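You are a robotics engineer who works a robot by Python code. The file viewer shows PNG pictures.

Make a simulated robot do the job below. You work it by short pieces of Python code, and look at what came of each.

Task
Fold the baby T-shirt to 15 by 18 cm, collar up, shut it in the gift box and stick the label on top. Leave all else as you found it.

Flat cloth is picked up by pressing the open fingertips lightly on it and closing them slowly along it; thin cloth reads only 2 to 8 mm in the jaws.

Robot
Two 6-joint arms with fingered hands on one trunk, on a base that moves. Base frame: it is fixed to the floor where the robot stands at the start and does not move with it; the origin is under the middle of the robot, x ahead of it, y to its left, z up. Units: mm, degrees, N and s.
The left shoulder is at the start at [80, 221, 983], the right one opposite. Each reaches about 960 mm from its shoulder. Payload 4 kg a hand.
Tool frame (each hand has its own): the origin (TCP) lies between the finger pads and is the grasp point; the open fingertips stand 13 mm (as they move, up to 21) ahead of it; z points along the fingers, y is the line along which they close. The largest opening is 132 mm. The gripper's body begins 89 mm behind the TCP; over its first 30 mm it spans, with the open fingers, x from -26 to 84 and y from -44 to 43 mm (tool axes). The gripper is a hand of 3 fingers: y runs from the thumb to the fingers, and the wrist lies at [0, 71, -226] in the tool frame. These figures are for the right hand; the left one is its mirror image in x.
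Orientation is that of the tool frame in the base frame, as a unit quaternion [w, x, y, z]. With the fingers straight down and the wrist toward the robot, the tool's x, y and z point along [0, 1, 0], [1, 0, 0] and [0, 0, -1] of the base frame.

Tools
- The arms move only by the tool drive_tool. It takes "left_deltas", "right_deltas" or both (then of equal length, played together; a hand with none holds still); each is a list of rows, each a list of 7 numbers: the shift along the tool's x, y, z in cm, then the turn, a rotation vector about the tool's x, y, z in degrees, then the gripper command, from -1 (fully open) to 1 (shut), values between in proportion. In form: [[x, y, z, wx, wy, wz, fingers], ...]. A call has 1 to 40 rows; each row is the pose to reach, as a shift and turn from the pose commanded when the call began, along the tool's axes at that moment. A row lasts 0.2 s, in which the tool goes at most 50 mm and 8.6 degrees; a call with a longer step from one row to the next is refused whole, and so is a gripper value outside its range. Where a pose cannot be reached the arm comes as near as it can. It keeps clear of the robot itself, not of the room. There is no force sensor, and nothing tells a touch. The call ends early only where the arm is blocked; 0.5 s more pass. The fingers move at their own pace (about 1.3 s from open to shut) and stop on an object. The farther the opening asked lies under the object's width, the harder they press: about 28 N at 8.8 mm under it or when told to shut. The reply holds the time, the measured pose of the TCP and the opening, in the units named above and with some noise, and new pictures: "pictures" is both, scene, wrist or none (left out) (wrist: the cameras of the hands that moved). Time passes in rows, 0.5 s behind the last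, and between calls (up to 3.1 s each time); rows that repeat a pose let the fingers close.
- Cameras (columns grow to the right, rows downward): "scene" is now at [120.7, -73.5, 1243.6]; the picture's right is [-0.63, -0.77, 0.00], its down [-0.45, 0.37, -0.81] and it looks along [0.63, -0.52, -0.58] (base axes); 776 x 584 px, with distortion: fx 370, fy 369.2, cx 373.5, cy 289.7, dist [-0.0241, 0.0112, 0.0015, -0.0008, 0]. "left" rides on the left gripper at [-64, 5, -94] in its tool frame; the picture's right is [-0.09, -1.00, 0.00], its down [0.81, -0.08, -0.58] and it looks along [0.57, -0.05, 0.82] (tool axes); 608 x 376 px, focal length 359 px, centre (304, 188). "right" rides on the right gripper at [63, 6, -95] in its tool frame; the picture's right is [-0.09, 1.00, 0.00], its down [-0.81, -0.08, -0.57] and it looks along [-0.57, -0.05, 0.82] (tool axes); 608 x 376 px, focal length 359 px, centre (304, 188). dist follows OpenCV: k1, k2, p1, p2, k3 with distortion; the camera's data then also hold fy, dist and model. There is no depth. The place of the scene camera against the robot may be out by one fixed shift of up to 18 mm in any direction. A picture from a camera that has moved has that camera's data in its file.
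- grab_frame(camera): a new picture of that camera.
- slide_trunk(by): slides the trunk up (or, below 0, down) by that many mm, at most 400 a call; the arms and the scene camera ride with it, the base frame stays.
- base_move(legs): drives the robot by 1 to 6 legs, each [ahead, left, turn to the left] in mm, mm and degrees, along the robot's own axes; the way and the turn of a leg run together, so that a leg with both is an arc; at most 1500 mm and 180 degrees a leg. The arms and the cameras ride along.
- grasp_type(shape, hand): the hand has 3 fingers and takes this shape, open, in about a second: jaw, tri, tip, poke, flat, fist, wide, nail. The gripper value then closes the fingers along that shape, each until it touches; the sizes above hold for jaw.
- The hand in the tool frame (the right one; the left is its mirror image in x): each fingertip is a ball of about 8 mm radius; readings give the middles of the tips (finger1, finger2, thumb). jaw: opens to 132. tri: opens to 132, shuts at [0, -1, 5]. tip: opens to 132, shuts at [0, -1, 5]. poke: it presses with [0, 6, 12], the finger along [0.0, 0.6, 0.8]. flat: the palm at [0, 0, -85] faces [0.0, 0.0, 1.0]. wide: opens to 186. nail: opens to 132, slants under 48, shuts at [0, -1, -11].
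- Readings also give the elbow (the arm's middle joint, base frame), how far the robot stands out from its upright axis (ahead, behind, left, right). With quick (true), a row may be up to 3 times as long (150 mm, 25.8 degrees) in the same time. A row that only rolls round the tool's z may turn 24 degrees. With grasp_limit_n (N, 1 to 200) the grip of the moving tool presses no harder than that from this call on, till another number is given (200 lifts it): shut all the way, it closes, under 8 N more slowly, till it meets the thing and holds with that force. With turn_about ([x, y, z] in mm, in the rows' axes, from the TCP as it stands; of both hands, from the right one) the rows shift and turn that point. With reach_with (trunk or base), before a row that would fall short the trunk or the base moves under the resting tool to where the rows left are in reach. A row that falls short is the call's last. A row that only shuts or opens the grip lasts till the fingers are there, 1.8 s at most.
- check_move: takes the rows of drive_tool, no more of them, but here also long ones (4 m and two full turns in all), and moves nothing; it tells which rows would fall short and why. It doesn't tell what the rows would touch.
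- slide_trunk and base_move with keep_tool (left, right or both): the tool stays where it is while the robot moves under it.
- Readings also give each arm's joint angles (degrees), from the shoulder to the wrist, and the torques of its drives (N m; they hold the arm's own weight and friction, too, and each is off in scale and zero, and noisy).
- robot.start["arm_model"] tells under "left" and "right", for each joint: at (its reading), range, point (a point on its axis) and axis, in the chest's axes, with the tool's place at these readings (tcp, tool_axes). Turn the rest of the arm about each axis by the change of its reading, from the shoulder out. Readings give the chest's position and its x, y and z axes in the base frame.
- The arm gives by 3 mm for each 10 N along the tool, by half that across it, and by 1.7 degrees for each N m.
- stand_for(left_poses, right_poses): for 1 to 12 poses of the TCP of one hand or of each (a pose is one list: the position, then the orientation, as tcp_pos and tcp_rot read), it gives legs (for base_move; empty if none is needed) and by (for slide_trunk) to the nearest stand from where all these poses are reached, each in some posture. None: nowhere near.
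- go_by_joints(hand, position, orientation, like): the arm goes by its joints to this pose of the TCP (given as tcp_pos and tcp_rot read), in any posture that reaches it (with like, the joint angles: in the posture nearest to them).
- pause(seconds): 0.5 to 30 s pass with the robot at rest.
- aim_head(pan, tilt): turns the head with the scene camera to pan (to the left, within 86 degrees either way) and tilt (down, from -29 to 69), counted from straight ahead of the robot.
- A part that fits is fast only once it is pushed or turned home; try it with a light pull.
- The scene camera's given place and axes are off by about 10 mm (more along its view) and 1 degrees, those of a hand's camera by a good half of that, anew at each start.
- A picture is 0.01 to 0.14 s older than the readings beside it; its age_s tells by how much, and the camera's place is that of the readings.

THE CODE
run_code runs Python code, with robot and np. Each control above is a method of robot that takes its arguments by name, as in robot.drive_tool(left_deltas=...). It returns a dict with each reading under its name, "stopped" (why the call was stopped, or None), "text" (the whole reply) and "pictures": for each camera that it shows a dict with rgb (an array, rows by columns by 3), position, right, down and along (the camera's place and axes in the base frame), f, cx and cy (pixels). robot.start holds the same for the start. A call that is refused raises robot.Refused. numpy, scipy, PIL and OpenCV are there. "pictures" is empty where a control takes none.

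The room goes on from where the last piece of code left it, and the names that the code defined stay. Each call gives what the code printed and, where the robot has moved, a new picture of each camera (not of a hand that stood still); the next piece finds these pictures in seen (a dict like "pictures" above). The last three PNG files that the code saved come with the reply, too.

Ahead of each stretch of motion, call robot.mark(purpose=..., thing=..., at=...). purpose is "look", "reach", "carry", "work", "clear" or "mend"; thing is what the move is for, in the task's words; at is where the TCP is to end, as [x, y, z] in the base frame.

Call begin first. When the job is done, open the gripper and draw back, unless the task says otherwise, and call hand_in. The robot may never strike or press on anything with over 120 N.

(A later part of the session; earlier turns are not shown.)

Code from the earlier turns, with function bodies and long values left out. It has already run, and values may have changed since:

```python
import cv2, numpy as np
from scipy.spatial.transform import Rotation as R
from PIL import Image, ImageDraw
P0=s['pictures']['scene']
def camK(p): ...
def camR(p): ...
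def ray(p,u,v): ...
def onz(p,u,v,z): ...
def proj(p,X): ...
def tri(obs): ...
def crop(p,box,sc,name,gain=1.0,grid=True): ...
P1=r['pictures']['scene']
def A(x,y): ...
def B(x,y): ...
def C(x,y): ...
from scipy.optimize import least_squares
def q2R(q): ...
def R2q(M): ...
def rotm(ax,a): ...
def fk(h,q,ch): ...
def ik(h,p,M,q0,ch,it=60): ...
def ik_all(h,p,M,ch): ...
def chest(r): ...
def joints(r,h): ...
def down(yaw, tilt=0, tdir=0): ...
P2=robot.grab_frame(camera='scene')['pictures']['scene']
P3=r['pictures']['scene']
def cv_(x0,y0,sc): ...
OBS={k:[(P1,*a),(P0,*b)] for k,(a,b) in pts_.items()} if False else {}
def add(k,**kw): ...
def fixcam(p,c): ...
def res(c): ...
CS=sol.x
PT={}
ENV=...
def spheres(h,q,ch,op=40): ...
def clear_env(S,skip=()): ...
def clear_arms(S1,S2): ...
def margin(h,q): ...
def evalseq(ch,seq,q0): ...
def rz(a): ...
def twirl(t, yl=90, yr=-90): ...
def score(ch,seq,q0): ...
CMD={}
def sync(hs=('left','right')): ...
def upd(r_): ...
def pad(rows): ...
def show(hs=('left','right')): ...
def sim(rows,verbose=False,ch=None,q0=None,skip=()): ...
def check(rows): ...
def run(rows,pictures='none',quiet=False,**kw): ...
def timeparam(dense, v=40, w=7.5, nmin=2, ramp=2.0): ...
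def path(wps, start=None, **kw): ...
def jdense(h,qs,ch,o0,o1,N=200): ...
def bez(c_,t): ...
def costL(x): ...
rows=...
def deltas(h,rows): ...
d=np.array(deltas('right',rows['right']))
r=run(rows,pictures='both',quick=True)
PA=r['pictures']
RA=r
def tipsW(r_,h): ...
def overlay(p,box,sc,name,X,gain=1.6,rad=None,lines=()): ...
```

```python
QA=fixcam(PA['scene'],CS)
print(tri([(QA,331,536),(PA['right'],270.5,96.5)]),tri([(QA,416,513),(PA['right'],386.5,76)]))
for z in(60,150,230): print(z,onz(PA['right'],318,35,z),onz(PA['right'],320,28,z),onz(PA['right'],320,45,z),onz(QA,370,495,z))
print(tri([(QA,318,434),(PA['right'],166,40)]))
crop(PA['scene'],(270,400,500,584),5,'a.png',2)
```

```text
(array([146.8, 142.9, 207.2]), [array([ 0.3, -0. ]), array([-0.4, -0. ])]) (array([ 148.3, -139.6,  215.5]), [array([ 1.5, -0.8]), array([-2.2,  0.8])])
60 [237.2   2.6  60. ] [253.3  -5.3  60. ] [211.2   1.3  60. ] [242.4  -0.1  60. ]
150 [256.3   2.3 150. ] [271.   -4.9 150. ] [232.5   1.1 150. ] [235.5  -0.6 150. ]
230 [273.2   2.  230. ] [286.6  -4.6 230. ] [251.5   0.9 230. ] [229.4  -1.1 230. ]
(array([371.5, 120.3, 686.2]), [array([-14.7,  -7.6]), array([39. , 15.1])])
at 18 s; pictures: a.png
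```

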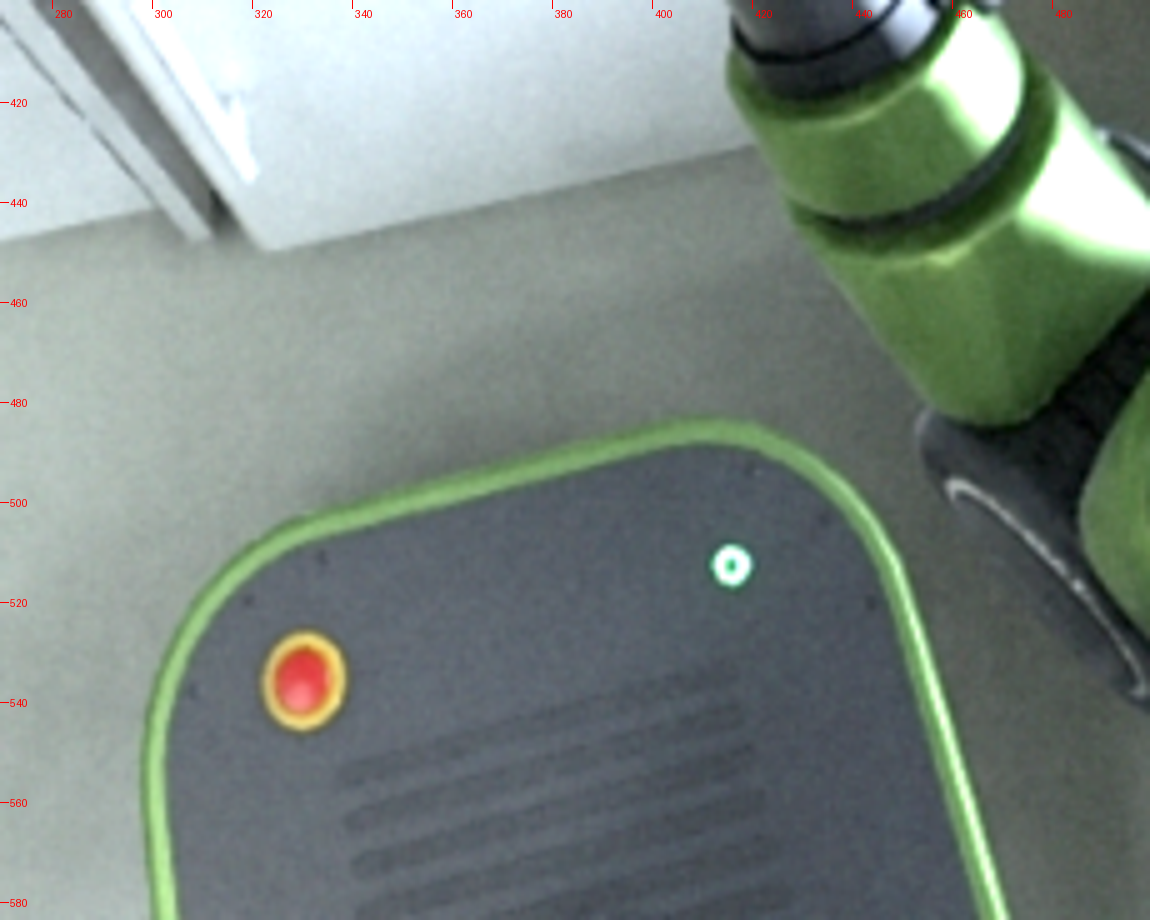

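```python
robot.mark(purpose='reach',thing='baby T-shirt',at=[800,-13,1005])
r=upd(robot.base_move(legs=[[145,-60,0]])); sync(); show(); print(r['robot x, y, heading'],r['chest axes'],r['stands out'])
RB=r; PB={c:robot.grab_frame(camera=c)['pictures'][c] for c in('scene','left','right')}
overlay(fixcam(PB['scene'],CS),(230,190,560,470),4,'a.png',[*tipsW(r,'left'),*tipsW(r,'right')],rad=8,lines=[[PT[k] for k in('colL','slL_top','slL_bot','pitL','hemL','hemR','pitR','slR_bot','slR_top','colR')]])
overlay(PB['left'],(0,0,608,376),2.5,'b.png',[*tipsW(r,'left')],rad=8,gain=2)
overlay(PB['right'],(0,0,608,376),2.5,'c.png',[*tipsW(r,'right')],rad=8,gain=1.3)
```

```text
left [ 782.   -10.9 1004.6] off [0. 0. 0.] ang 0.0 w 44.4 q [ -10.4   38.    81.3   40.4 -104.8  118.3] tq [0.12, 19.17, 7.29, 0.41, 0.17, 0.04]
right [517.  -45.9 979.6] off [0. 0. 0.] ang 0.0 w 45.1 q [ -28.2    4.2  129.2   33.9 -105.6  140.8] tq [-1.04, 9.47, 7.31, 0.02, 0.36, 0.07]
t 25.3 chest [132.7, -55.0, 1370.6] stopped stopped in leg 1: the robot was blocked; the commanded pose is now the measured one
[129.4, -56.9, -0.2] [[1.0, -0.004, -0.004], [0.004, 1.0, 0.0006], [0.0039, -0.0006, 1.0]] [740.0, 290.0, 300.0, 320.0]
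at 25 s; pictures: scene, right, left, a.png, b.png, c.png
```

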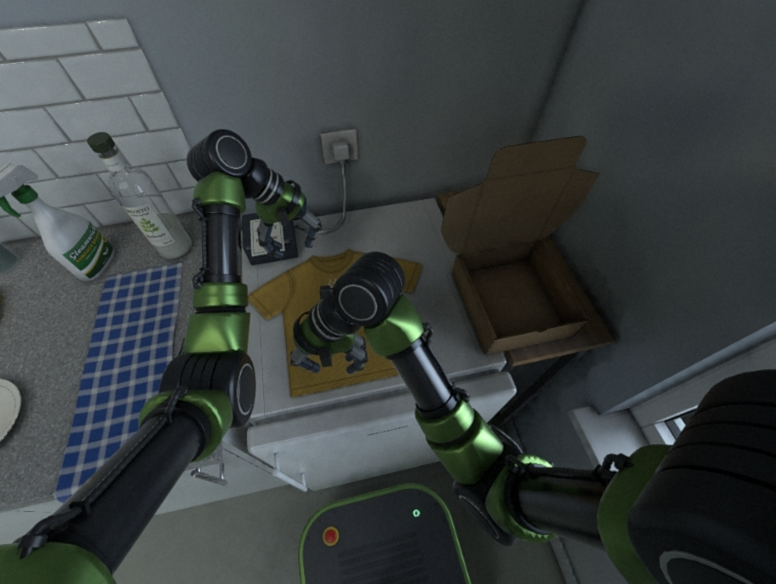

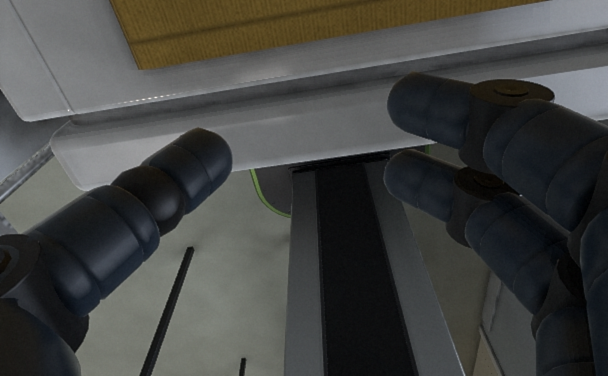

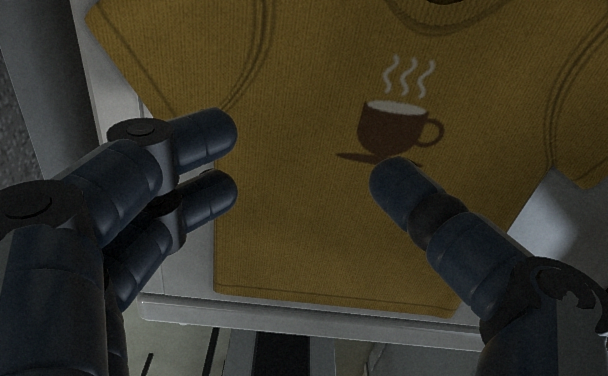

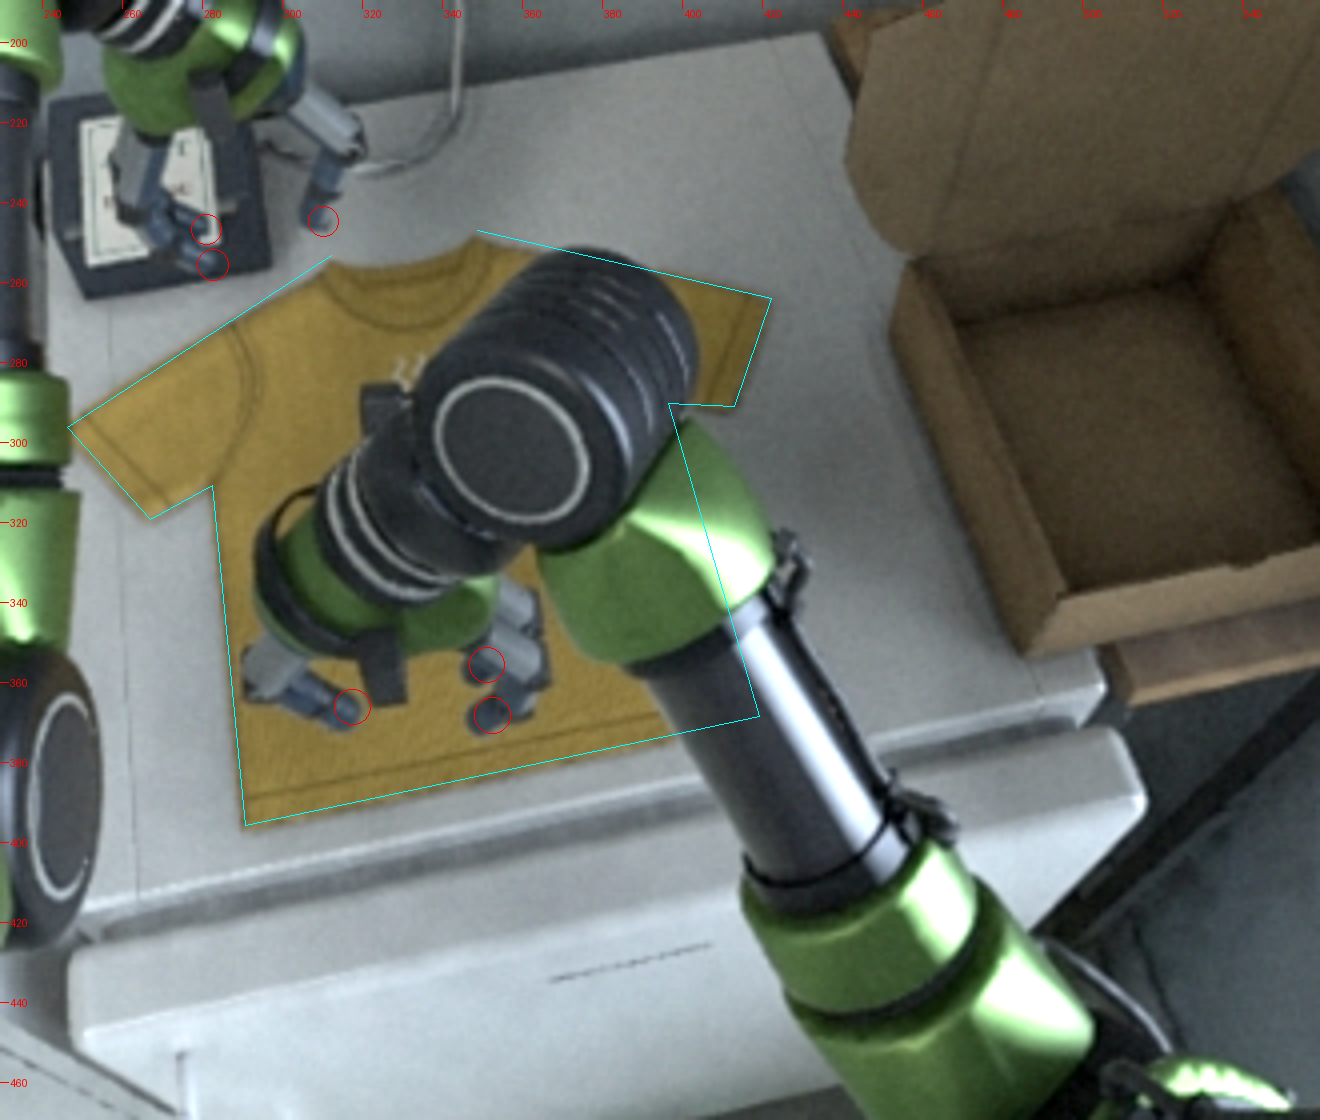

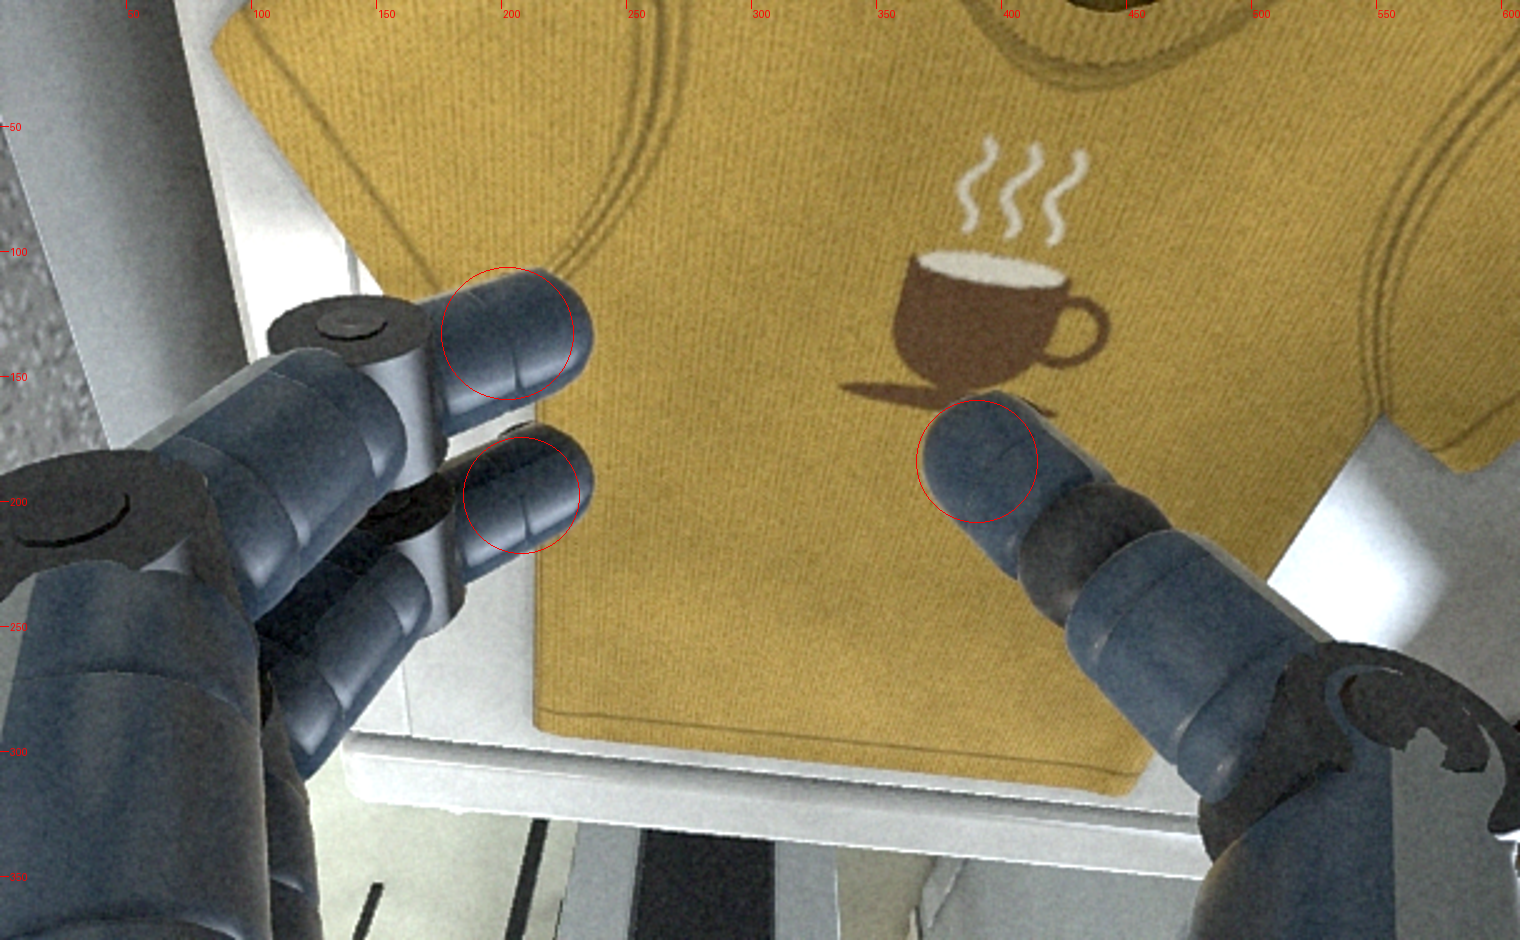

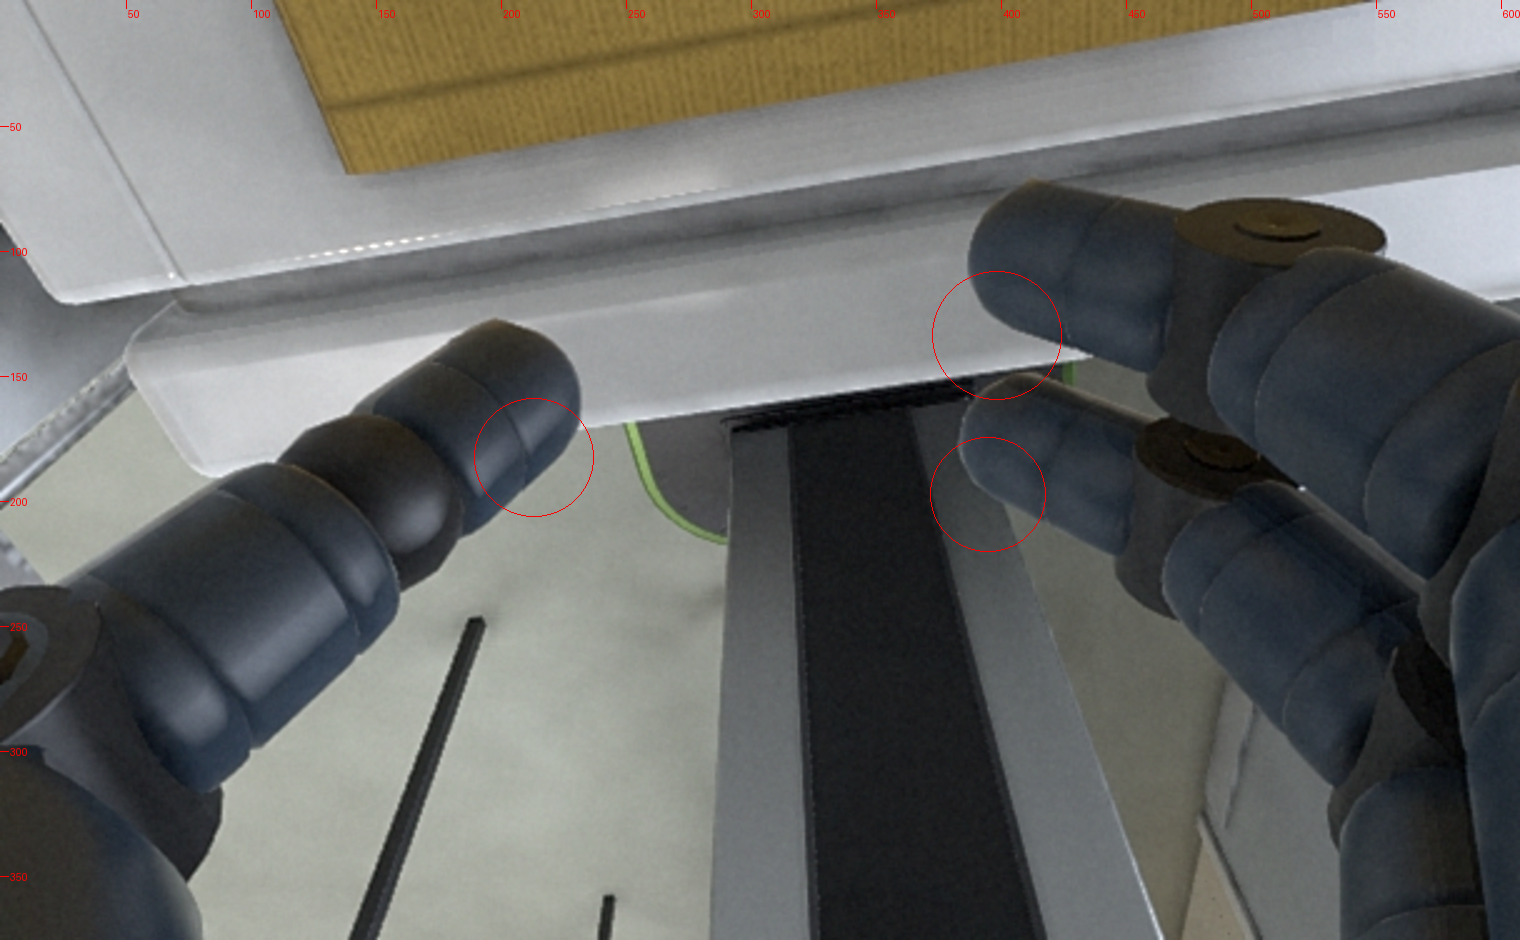

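```python
for p in(P0,P1,P2,P3): p['cam']='scene'; p['ep']=0
for c in PA: PA[c]['cam']=c; PA[c]['ep']=0
for c in PB: PB[c]['cam']=c; PB[c]['ep']=1
W=cv_(0,0,2.5); SA=cv_(230,170,6); SB=cv_(230,190,4)
def addo(k,p,uv): OBS.setdefault(k,[]).append((p,*uv))
addo('hemL',PA['left'],W(697,508));addo('hemR',PA['left'],W(1405,604))
for k,uv in dict(hemL=(535,730),hemR=(1128,795),pitR=(1383,413),saucL=(837,386),saucR=(1057,416),slL_top=(212,45),slR_bot=(1470,473)).items(): addo(k,PB['left'],W(*uv))
addo('hemL',PB['right'],W(347,175))
for k,uv in dict(hemL=(245,830),slL_top=(66,430),slL_bot=(148,523),pitL=(211,490),colL=(328,259),colR=(477,236),slR_top=(772,301),slR_bot=(735,408),lab_fl=(86,267),lab_bl=(79,121),disp_fr_bot=(272,267),disp_fl_bot=(85,299),fridge_br=(820,31),box_fl_bot=(1028,655),box_fl_top=(1060,598),box_bl_bot=(890,330)).items(): addo(k,PB['scene'],SB(*uv))
for k,uv in dict(slL_bot=(345,600),pitL=(428,565),colL=(585,273),colR=(785,240),saucL=(660,547)).items(): addo(k,PA['scene'],SA(*uv))
tl,tr=tipsW(RA,'left'),tipsW(RA,'right')
FIX=[(PA['left'],tl[0],W(528,335),3),(PA['left'],tl[1],W(536,482),3),(PA['left'],tl[2],W(983,452),3),
(PA['right'],tr[0],W(1038,257),3),(PA['right'],tr[1],W(1020,434),3),(PA['right'],tr[2],W(520,385),3),
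(PA['scene'],tl[0],SA(293,455),.7),(PA['scene'],tl[1],SA(300,507),.7),(PA['scene'],tl[2],SA(468,440),.7),
(PA['scene'],tr[0],SA(722,1120),.7),(PA['scene'],tr[1],SA(725,1194),.7),(PA['scene'],tr[2],SA(515,1187),.7)]
addo('estop',PA['scene'],cv_(270,400,5)(304,681));addo('estop',PA['right'],W(678,241));addo('led',PA['scene'],cv_(270,400,5)(731,565));addo('led',PA['right'],W(967,191))
def cal(p,x=None,cam=None):
    x=CAL if x is None else x; cam=cam or p['cam']
    q=fixcam(p,{'scene':x[:9],'left':x[9:15],'right':x[15:21]}[cam])
    if p.get('ep',1)==0:
        Rz=rz(x[23]); q['position']=Rz@q['position']+[x[21],x[22],0]
        for a in('right','down','along'): q[a]=Rz@q[a]
    return q
def tri0(obs):
    A_=np.zeros((3,3));b=np.zeros(3)
    for p,u,v in obs:
        r_=ray(p,u,v);M=(np.eye(3)-np.outer(r_,r_))*(1 if p['cam']=='scene' else 3);A_+=M;b+=M@np.array(p['position'])
    return np.linalg.solve(A_,b)
ZFIX=[]
def res2(x):
    e=[];zs=[];cache={}
    def cc(p):
        if id(p) not in cache: cache[id(p)]=cal(p,x)
        return cache[id(p)]
    for k,o in OBS.items():
        oo=[(cc(p),u,v) for p,u,v in o]; X=tri0(oo)
        for p,u,v in oo: e+=list((proj(p,X)[0]-[u,v])/(0.4 if p['cam']=='scene' else 1.2))
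        if k[:2] in('he','sl','pi','co','sa'): zs.append(X[2])
    for p,X,uv,sg in FIX:
        q=dict(p);q['ep']=1; e+=list((proj(cal(q,x),X)[0]-uv)/sg)
    e+=[(np.mean(zs)-z)/sg for z,sg in ZFIX]
    return np.r_[e,(np.array(zs)-np.mean(zs))/1.5,x/np.r_[[1]*3,[8]*3,[8]*3,[.6]*3,[5]*3,[.6]*3,[5]*3,2,2,.2]]
def solve():
    global CAL
    sol=least_squares(res2,CAL,loss='soft_l1',x_scale='jac'); CAL=sol.x
    print(CAL.round(2).tolist()); print(np.sqrt(np.diag(np.linalg.inv(sol.jac.T@sol.jac))).round(2).tolist(),sol.cost)
    for k,o in OBS.items():
        oo=[(cal(p),u,v) for p,u,v in o]; PT[k]=tri0(oo); print(k,PT[k],max(np.abs(proj(p,PT[k])[0]-[u,v]).max() for p,u,v in oo).round(1),end='; ')
CAL=np.r_[CS,np.zeros(18)]; solve()
```

```text
[-0.38, -0.31, 1.13, -9.41, -4.52, -5.6, 4.45, -3.3, -10.71, -0.6, -0.08, -0.67, -1.36, -0.16, -2.32, -0.48, 0.11, -0.07, -0.69, 6.75, 13.88, -2.01, 1.46, -0.04]
[0.05, 0.05, 0.03, 0.75, 1.22, 0.62, 1.05, 0.95, 1.66, 0.29, 0.19, 0.2, 0.85, 1.02, 1.15, 0.51, 0.18, 0.47, 0.85, 1.27, 2.04, 0.46, 1.02, 0.07] 72.29027009439281
hemL [520.1  53.9 853.1] 1.5; hemR [ 514.4 -213.7  854.7] 0.6; slR_top [ 776.3 -302.1  853.6] 0.3; slR_bot [ 703.9 -257.3  855.6] 1.2; slL_top [782.9 131.  854.3] 0.3; pitR [ 719.4 -221.1  851. ] 1.0; pitL [722.1  51.  853.8] 0.3; slL_bot [706.6  86.8 857.9] 0.8; colL [876.1 -39.4 852.7] 0.7; colR [ 873.  -133.9  853.6] 0.4; saucL [707.2 -44.2 855.1] 0.8; saucR [ 706.  -115.4  854.9] 0.4; lab_fr [841.8  18.8 925.2] 0.5; lab_br [959.   16.6 926.5] 0.3; lab_fl [842.6  95.9 926.1] 0.2; lab_bl [959.7  94.2 927.6] 0.2; disp_fr_bot [877.3  -2.  853.6] 0.2; disp_fl_bot [880.4 115.5 852.6] 0.3; disp_br_top [983.8  -4.3 924.3] 0.2; disp_bl_top [983.4 113.2 926.5] 0.1; peel_r [872.5   7.2 921.8] 0.2; peel_l [873.7 107.3 922.3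] 0.3; fridge_br [1004.  -409.8  849.5] 0.2; box_fl_bot [ 518.7 -365.   850.1] 0.7; box_fl_top [ 516.6 -363.8  926. ] 0.4; box_bl_bot [ 738.2 -366.3  852.6] 0.4; box_fr_top [ 515.  -570.6  921.6] 0.1; box_fr_bot [ 507.  -557.   863.9] 1.0; in_br_bot [ 725.9 -563.   857.6] 0.7; hingeL [ 737.5 -378.6  923.2] 1.1; hingeR [ 729.4 -562.2  927.7] 0.4; lid_tl [ 733.7 -375.1 1140.9] 0.4; lid_tr [ 730.1 -560.6 1141. ] 0.4; wingL [ 735.3 -311.8 1111.5] 0.3; wingR [ 730.2 -624.9 1111.1] 0.3; wingL2 [ 731.2 -310.4 1022.1] 1.0; notchL [ 515.4 -454.4  923.5] 0.3; notchR [ 514.7 -477.   923.5] 0.3; shelf_fr [ 485.1 -656.3  845.4] 0.0; estop [149.9 134.7 270. ] 0.2; led [ 150.3 -129.6  273.7] 0.0;
at 25 s; pictures: none, as the robot has not moved
```

```python
def intool(p,uv,r_,h,axis=0,val=0):
    M=q2R(r_[h+'_tcp_rot']);o=M.T@(np.array(p['position'])-r_[h+'_tcp_pos']);d=M.T@ray(p,*uv); return o+d*(val-o[axis])/d[axis]
q=dict(PA['scene']);q['ep']=1;q=cal(q)
for n,uv in dict(th_knuckle=(530,340),th_out=(548,335),th_base=(445,260),th_dist=(487,400)).items(): print(n,intool(q,SA(*uv),RA,'left'))
for n,uv in dict(f_kn=(195,420),f_out=(175,415),f_base=(205,330),f_dist=(245,485)).items(): print(n,intool(q,SA(*uv),RA,'left',0,12))
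for n,uv in dict(rth_kn=(385,1135),rth_out=(362,1135),rth_dist=(465,1160)).items(): print(n,intool(q,SA(*uv),RA,'right'))
for n,uv in dict(br0=(565,1070),br1=(590,1175)).items(): print(n,intool(q,SA(*uv),RA,'right',1,0))
for n,uv in dict(br0=(308,230),br1=(328,325)).items(): print(n,intool(q,SA(*uv),RA,'left',1,0))
ZT=850.; zp=ZT+15
for k in ENV:
    lo,hi=[np.array(a,float) for a in ENV[k]]
    if k not in('sill','handle'): ENV[k]=(lo+[2,-2.5,-11],hi+[2,-2.5,-11])
```

```text
th_knuckle [  0.  -57.5 -39.7]
th_out [  0.  -63.7 -40.3]
th_base [  0.  -36.2 -82.4]
th_dist [  0.  -39.1 -15.4]
f_kn [ 12.   53.2 -46.9]
f_out [ 12.   58.5 -51. ]
f_base [ 12.   40.1 -84.7]
f_dist [ 12.   45.7 -11.7]
rth_kn [ -0.  -60.  -42.8]
rth_out [  0.  -65.8 -44.8]
rth_dist [  0.  -42.1 -18.5]
br0 [ -34.7    0.  -143.2]
br1 [-42.7   0.  -99.2]
br0 [  26.2   -0.  -129.2]
br1 [  55.7    0.  -119.2]
at 25 s; pictures: none, as the robot has not moved
```

```python
def spheres(h,q,ch,op=40):
    x,T,pts,axs=fk(h,q,ch); sg=1 if h=='right' else -1; S=[]
    for t in np.linspace(0,1,5): S.append((*(pts[1]*(1-t)+pts[2]*t),62,0))
    for t in np.linspace(0.15,1,7): S.append((*(pts[2]*(1-t)+pts[4]*t),45 if t<.9 else 56,1))
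    for p,rr,k in[((0,26,-172),46,2),((0,0,-128),44,2),((sg*65,6,-108),22,3),((sg*40,6,-112),22,3),((-sg*42,0,-120),14,2)]: S.append((*(x+T@np.array(p,float)),rr,k))
    w=op/2+8
    for sx,sy in((12,1),(-12,1),(0,-1)):
        for (yy,zz,rr) in((w,5,8),(w*.85+19,-14,10),(w*.5+42,-44,12),(w*.25+39,-64,12),(36,-84,12)): S.append((*(x+T@np.array([sx,sy*yy,zz])),rr,4))
    return np.array(S)
ML,MR=down(91),down(-93)
pL,pR=np.array([810,-10.,0]),np.array([541,-4.5,0])
Z=lambda z:np.array([0,0,z],float)
rows=path({'left':[(pL+Z(930)+[-4,0,0],ML,44),(pL+Z(871),ML,44)],'right':[(pR+Z(920)+[0,-6,0],MR,44),(pR+Z(871),MR,44)]},v=30)
sim(rows); check(rows)
robot.mark(purpose='reach',thing='baby T-shirt',at=[810,-10,871])
r=run(rows,pictures='both'); PC=r['pictures']
for h in('left','right'): print(tipsW(r,h))
```

```text
n 7 {'err': (np.float64(0.0), 6, 'right'), 'arms': ((46, 'fore-hand'), 2), 'left': ((7, 'finger-label'), 5), 'left_m': (11.1, 0), 'right': ((105, 'hand-fridge'), 6), 'right_m': (10.3, 0)} {'left': [-10.0, 38.0, 58.0, 39.0, -87.0, 102.0], 'right': [-32.0, 3.0, 111.0, 32.0, -88.0, 131.0]}
every row is in reach
left fingertips at the last pose, as now bent (base frame): [[821.0, 21.0, 867.0], [797.0, 20.0, 867.0], [810.0, -41.0, 868.0]]
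right fingertips at the last pose, as now bent (base frame): [[551.0, -34.0, 866.0], [527.0, -33.0, 866.0], [542.0, 27.0, 867.0]]
left [809.   -8.9 871.6] off [-1.   1.1  0.6] ang 0.3 w 44.4 q [ -9.7  38.   58.4  39.2 -87.7 102.2] tq [0.57, 19.97, 7.58, 0.47, 0.25, -0.04]
right [539.8  -3.8 871.6] off [-1.2  0.7  0.6] ang 0.3 w 45.1 q [-31.7   2.4 110.9  32.  -87.9 130.9] tq [-0.41, 10.54, 8.04, 0.1, 0.47, -0.01]
t 27.2 chest [130.9, -53.9, 1370.6] stopped None
[[820.6  21.7 866.7]
 [795.7  21.1 866.2]
 [809.2 -39.2 867.9]]
[[550.4 -34.8 866.1]
 [525.8 -33.5 866.3]
 [541.8  27.3 867.4]]
at 27 s; pictures: scene, right, left
```

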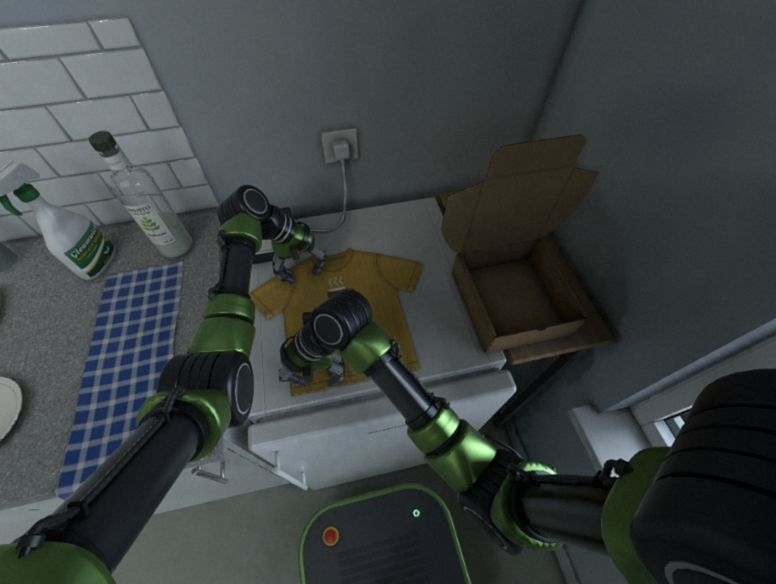

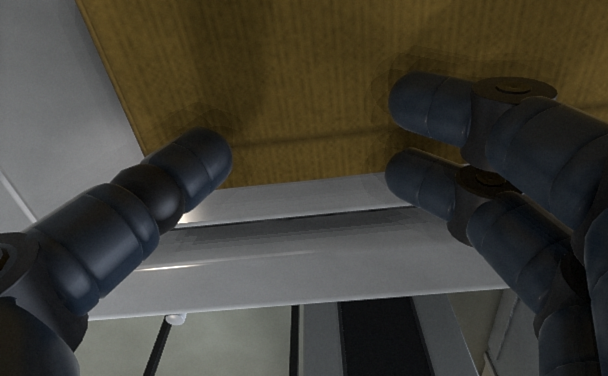

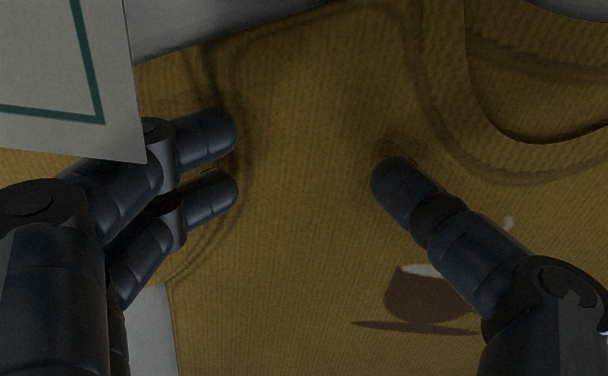

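```python
robot.mark(purpose='reach',thing='baby T-shirt',at=[810,-10,863.5])
rows={'left':[(pL+Z(z),ML,44) for z in(867,864.5,863.5)],'right':[(pR+Z(z),MR,44) for z in(867,864.5,863.5)]}
r=run(rows,pictures='wrist')
for h in('left','right'): print(tipsW(r,h),r[h+'_fingertips'])
```

```text
left [808.8  -9.3 866.2] off [-1.2  0.7  2.7] ang 0.3 w 44.4 q [ -9.8  38.1  57.3  39.2 -86.8 101.6] tq [0.21, 19.13, 6.46, 0.3, 0.21, -0.05]
right [539.5  -3.4 866.1] off [-1.5  1.1  2.6] ang 0.3 w 45.2 q [-31.8   2.3 110.1  31.9 -87.  130.4] tq [-0.54, 8.67, 6.17, 0.15, 0.27, 0.07]
t 27.9 chest [130.1, -54.0, 1370.8] stopped None
[[820.4  21.3 861.4]
 [795.5  20.7 860.8]
 [809.  -39.6 862.4]] [[-12.1, 30.4, 4.9], [12.8, 30.2, 5.3], [0.4, -30.3, 3.8]]
[[550.1 -34.4 860.7]
 [525.5 -33.2 860.8]
 [541.5  27.6 861.9]] [[12.3, 30.4, 5.4], [-12.3, 30.5, 5.2], [0.3, -31.1, 4.3]]
at 28 s; pictures: scene, right, left
```

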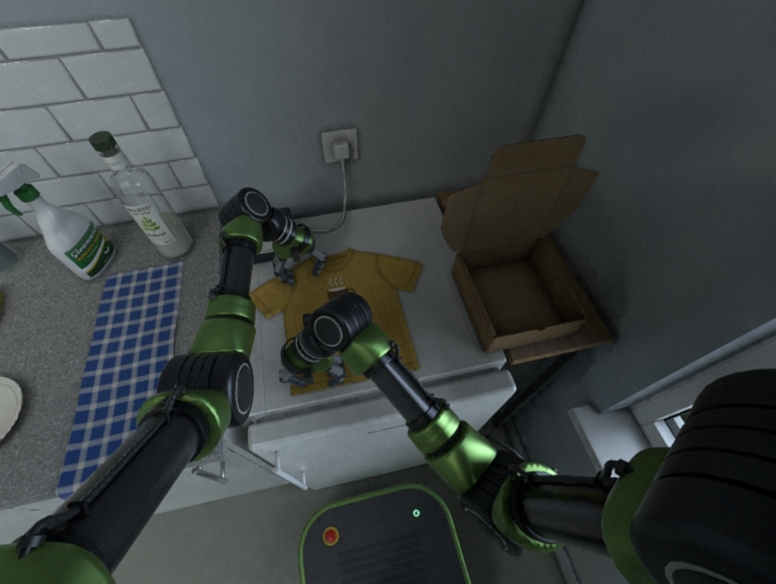

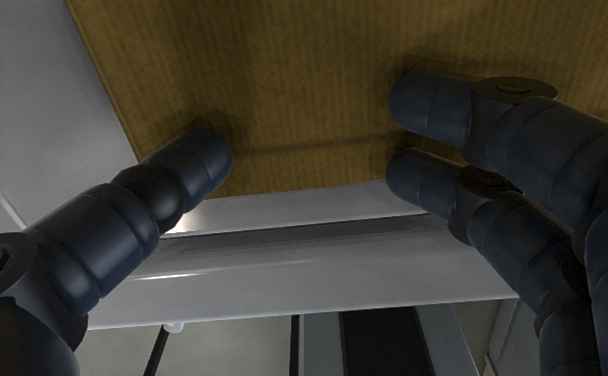

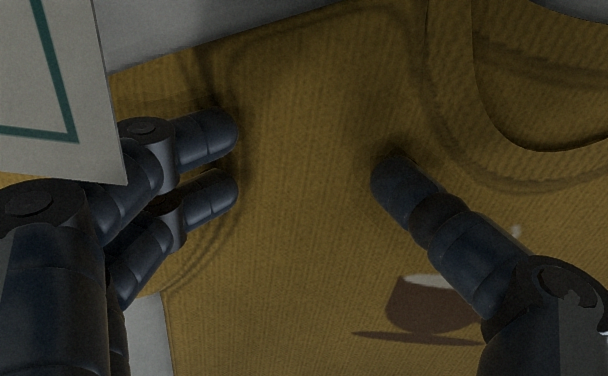

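```python
def lev(yaw): return down(yaw,1.2,yaw)
ML,MR=lev(91),lev(-93)
robot.mark(purpose='work',thing='baby T-shirt',at=[810,-10,863.5])
ops=[44,39,34,29,24,19,14,9,4.5,0,0]
r=run({'left':[(pL+Z(863.5),ML,o) for o in ops],'right':[(pR+Z(863.5),MR,o) for o in ops]},pictures='both')
for h in('left','right'): print(tipsW(r,h),r[h+'_fingertips'])
crop(r['pictures']['scene'],(230,210,450,430),5,'a.png',1.6)
```

```text
left [808.8  -9.2 864.6] off [-1.2  0.8  1.1] ang 0.1 w 10.4 q [-10.2  38.5  56.6  38.  -86.8 102. ] tq [0.33, 20.21, 7.2, 0.43, 0.29, -0.05]
right [540.4  -3.9 864.5] off [-0.6  0.6  1. ] ang 0.3 w 9.4 q [-32.4   2.6 109.7  30.6 -87.5 130.8] tq [-0.86, 10.53, 7.46, 0.19, 0.23, 0.09]
t 31.7 chest [130.6, -53.9, 1370.6] stopped None
[[820.4  -0.5 862.2]
 [795.7   0.1 862. ]
 [809.6 -18.  863.5]] [[-11.8, 8.4, 2.6], [12.9, 9.5, 2.8], [-0.6, -8.8, 0.9]]
[[551.9 -11.8 862.3]
 [528.  -10.3 861.8]
 [540.9   2.9 865. ]] [[11.9, 7.2, 2.4], [-12.0, 7.0, 2.8], [0.1, -6.8, -0.6]]
at 32 s; pictures: scene, right, left, a.png
```

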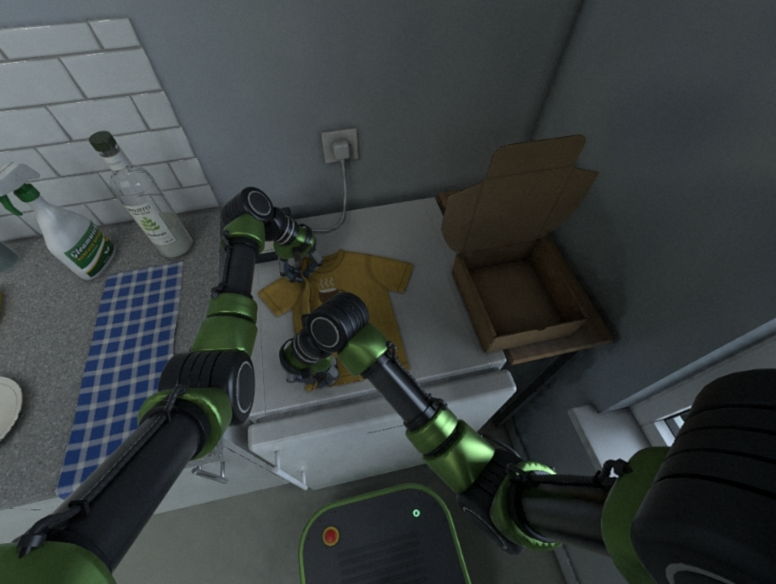

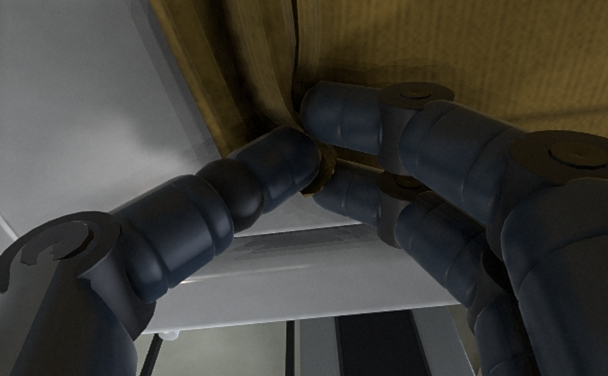

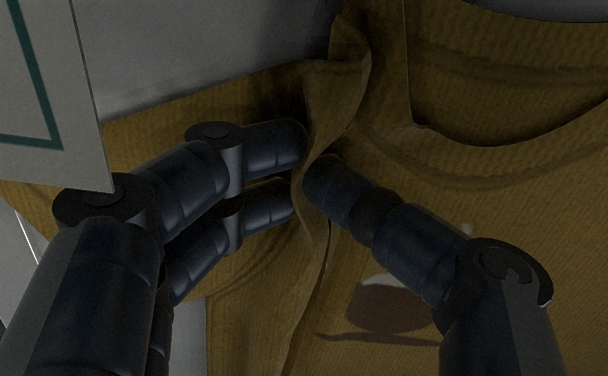

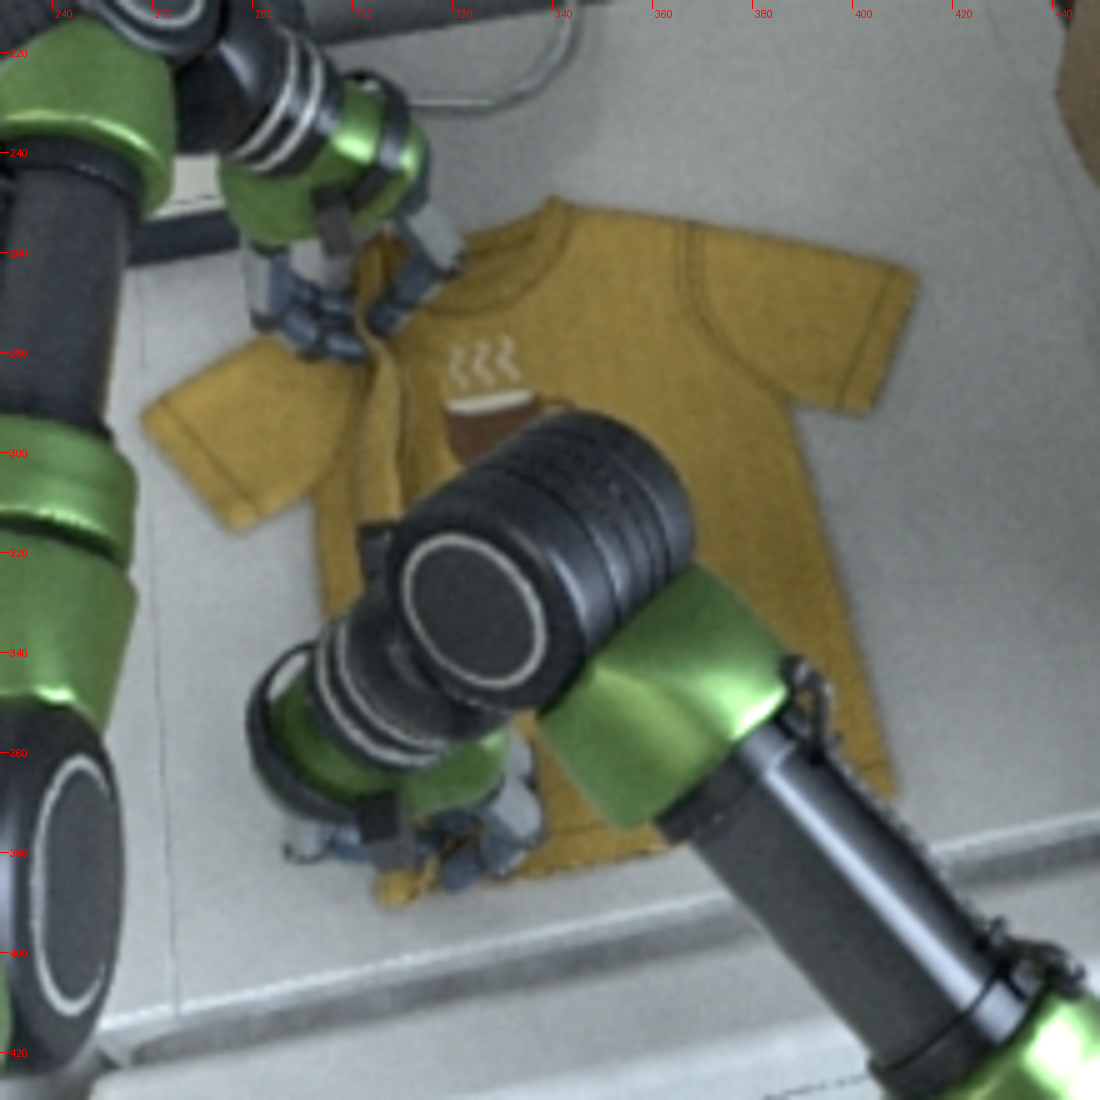

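```python
rows=path({'left':[((805,-16,935),down(91,3,-90),0),((803,5,1030),down(91,14,-90),0),((802,55,1138),down(91,27,-90),0)],
 'right':[((536,-12,935),down(-93,3,90),0),((534,7,1030),down(-93,14,90),0),((533,55,1138),down(-93,27,90),0)]},v=24,ramp=3)
sim(rows); check(rows)
robot.mark(purpose='work',thing='baby T-shirt',at=[802,55,1138])
r=run(rows,pictures='both')
crop(seen['scene'] if False else r['pictures']['scene'],(150,100,480,430),3.5,'a.png',1.6)
```

```text
n 16 {'err': (np.float64(0.0), 15, 'right'), 'arms': ((49, 'upper-finger'), 9), 'left': ((7, 'finger-label'), 0), 'left_m': (8.2, 15), 'right': ((101, 'hand-fridge'), 0), 'right_m': (15.3, 9)} {'left': [5.0, 46.0, 81.0, 73.0, -107.0, 123.0], 'right': [-27.0, 19.0, 131.0, 54.0, -97.0, 156.0]}
every row is in reach
left fingertips at the last pose, as now bent (base frame): [[812.0, 62.0, 1132.0], [788.0, 62.0, 1132.0], [801.0, 48.0, 1142.0]]
right fingertips at the last pose, as now bent (base frame): [[543.0, 50.0, 1132.0], [519.0, 51.0, 1133.0], [532.0, 61.0, 1141.0]]
left [ 800.   56. 1139.] off [-2.  1.  1.] ang 0.3 w 10.2 q [   5.6   45.2   81.8   73.8 -106.8  124. ] tq [0.03, 20.47, 6.66, 0.59, 0.72, -0.06]
right [ 531.4   55.6 1138.8] off [-1.6  0.6  0.8] ang 0.1 w 8.8 q [-27.7  19.  132.   53.6 -97.  156. ] tq [-0.34, 13.23, 6.11, 0.33, 0.7, 0.11]
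t 36.2 chest [131.3, -53.2, 1370.6] stopped None
at 37 s; pictures: scene, right, left, a.png
```

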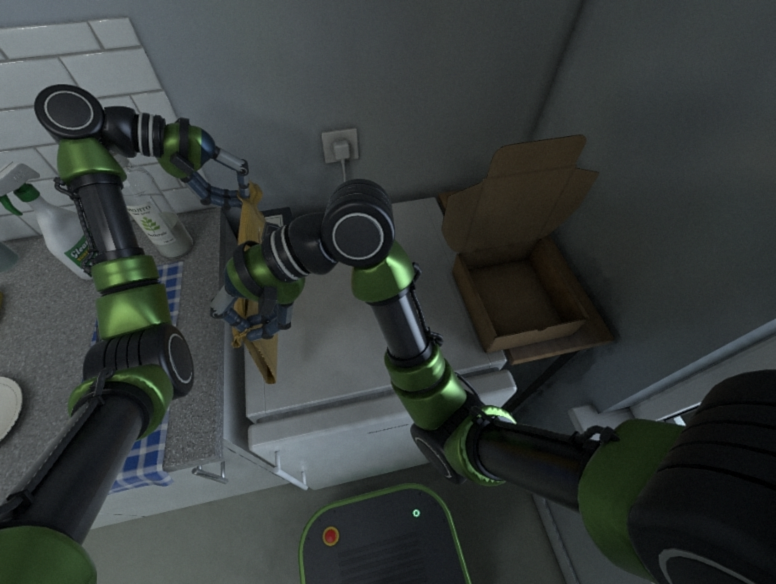

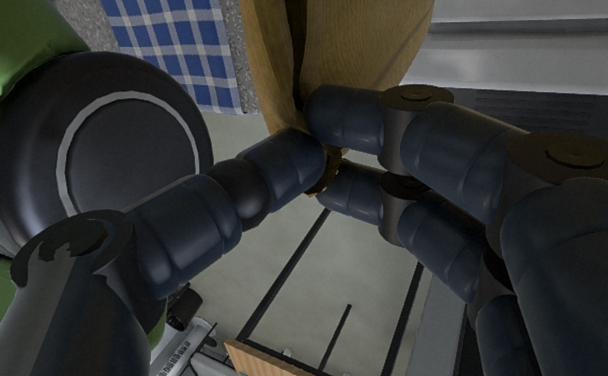

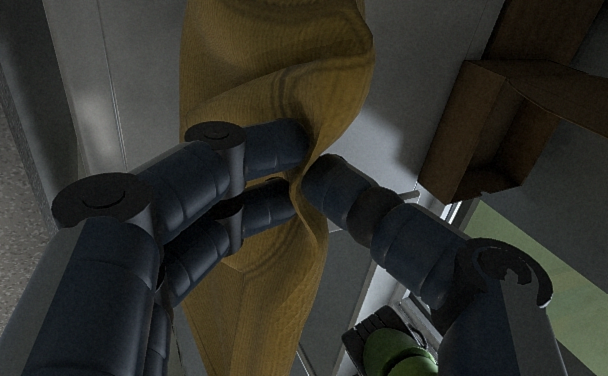

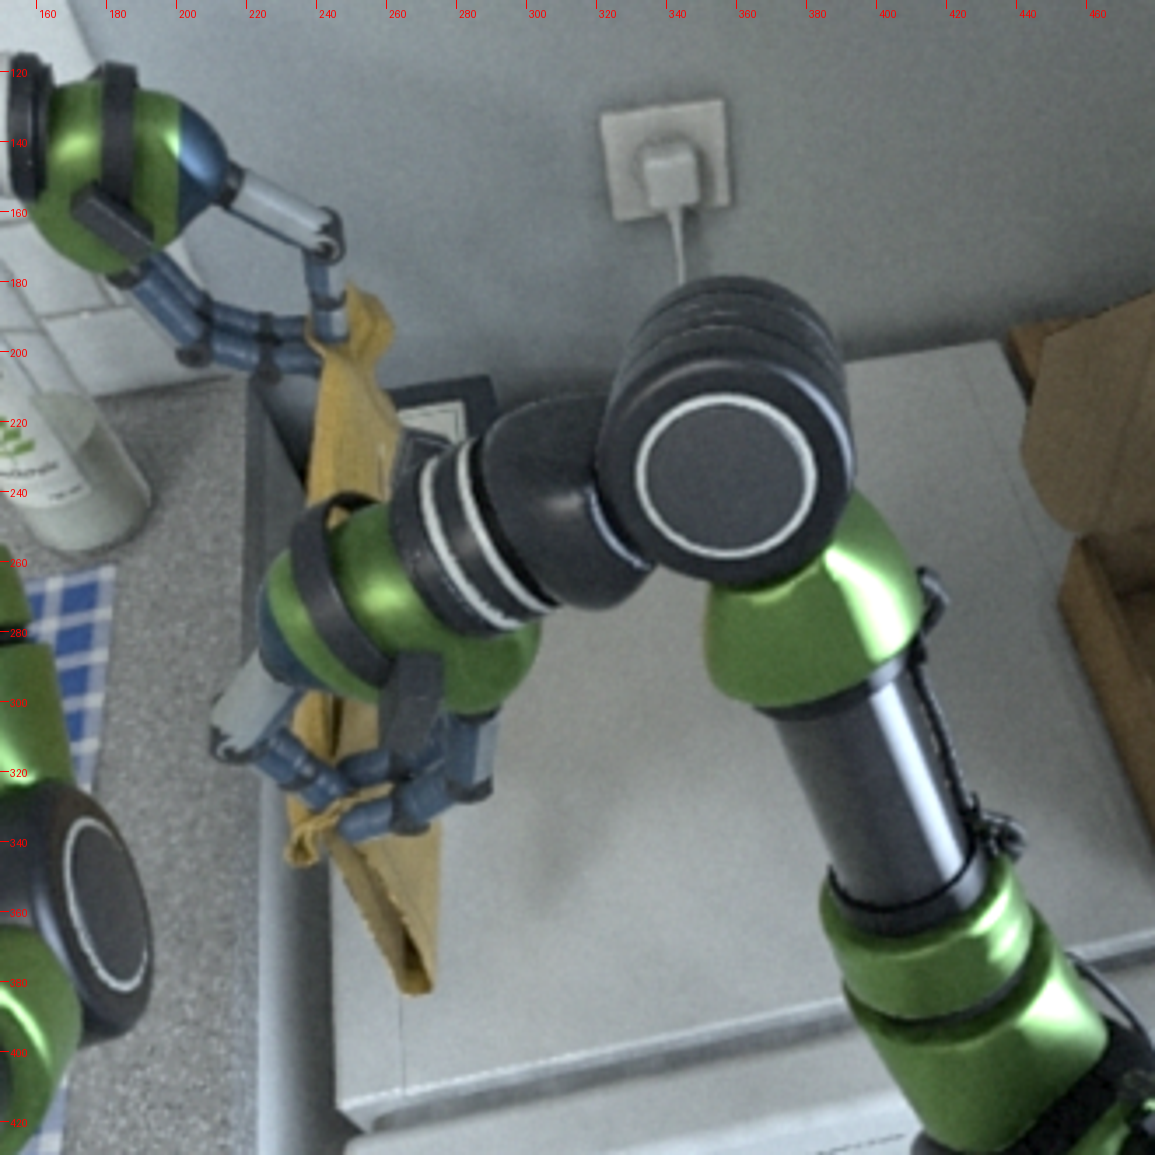

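```python
def C_(p,cam): p['cam']=cam; return cal(p)
def onplane(p,u,v,ax,val):
    r_=ray(p,u,v); o=np.array(p['position']); return o+r_*(val-o[ax])/r_[ax]
Q=C_(r['pictures']['scene'],'scene')
for x in(506,512,520): print(onplane(Q,150+418/3.5,100+992/3.5,0,x))
print(onplane(Q,150+418/3.5,100+992/3.5,1,55))
overlay(Q,(200,160,330,400),5,'a.png',[(775,55,850),(700,55,900),(712,55,945)],gain=1.8)
crop(r['pictures']['left'],(0,0,608,376),2.2,'b.png',2.2)
print(proj(C_(r['pictures']['left'],'left'),[(775,55,850),(700,55,900),(712,55,945)]))
```

```text
[506.   66.9 978.8]
[512.   70.1 964.1]
[520.   74.3 944.5]
[ 483.8   55.  1033.2]
[[161.3  30.1]
 [179.  127.9]
 [188.9 139. ]]
at 37 s; pictures: a.png, b.png
```

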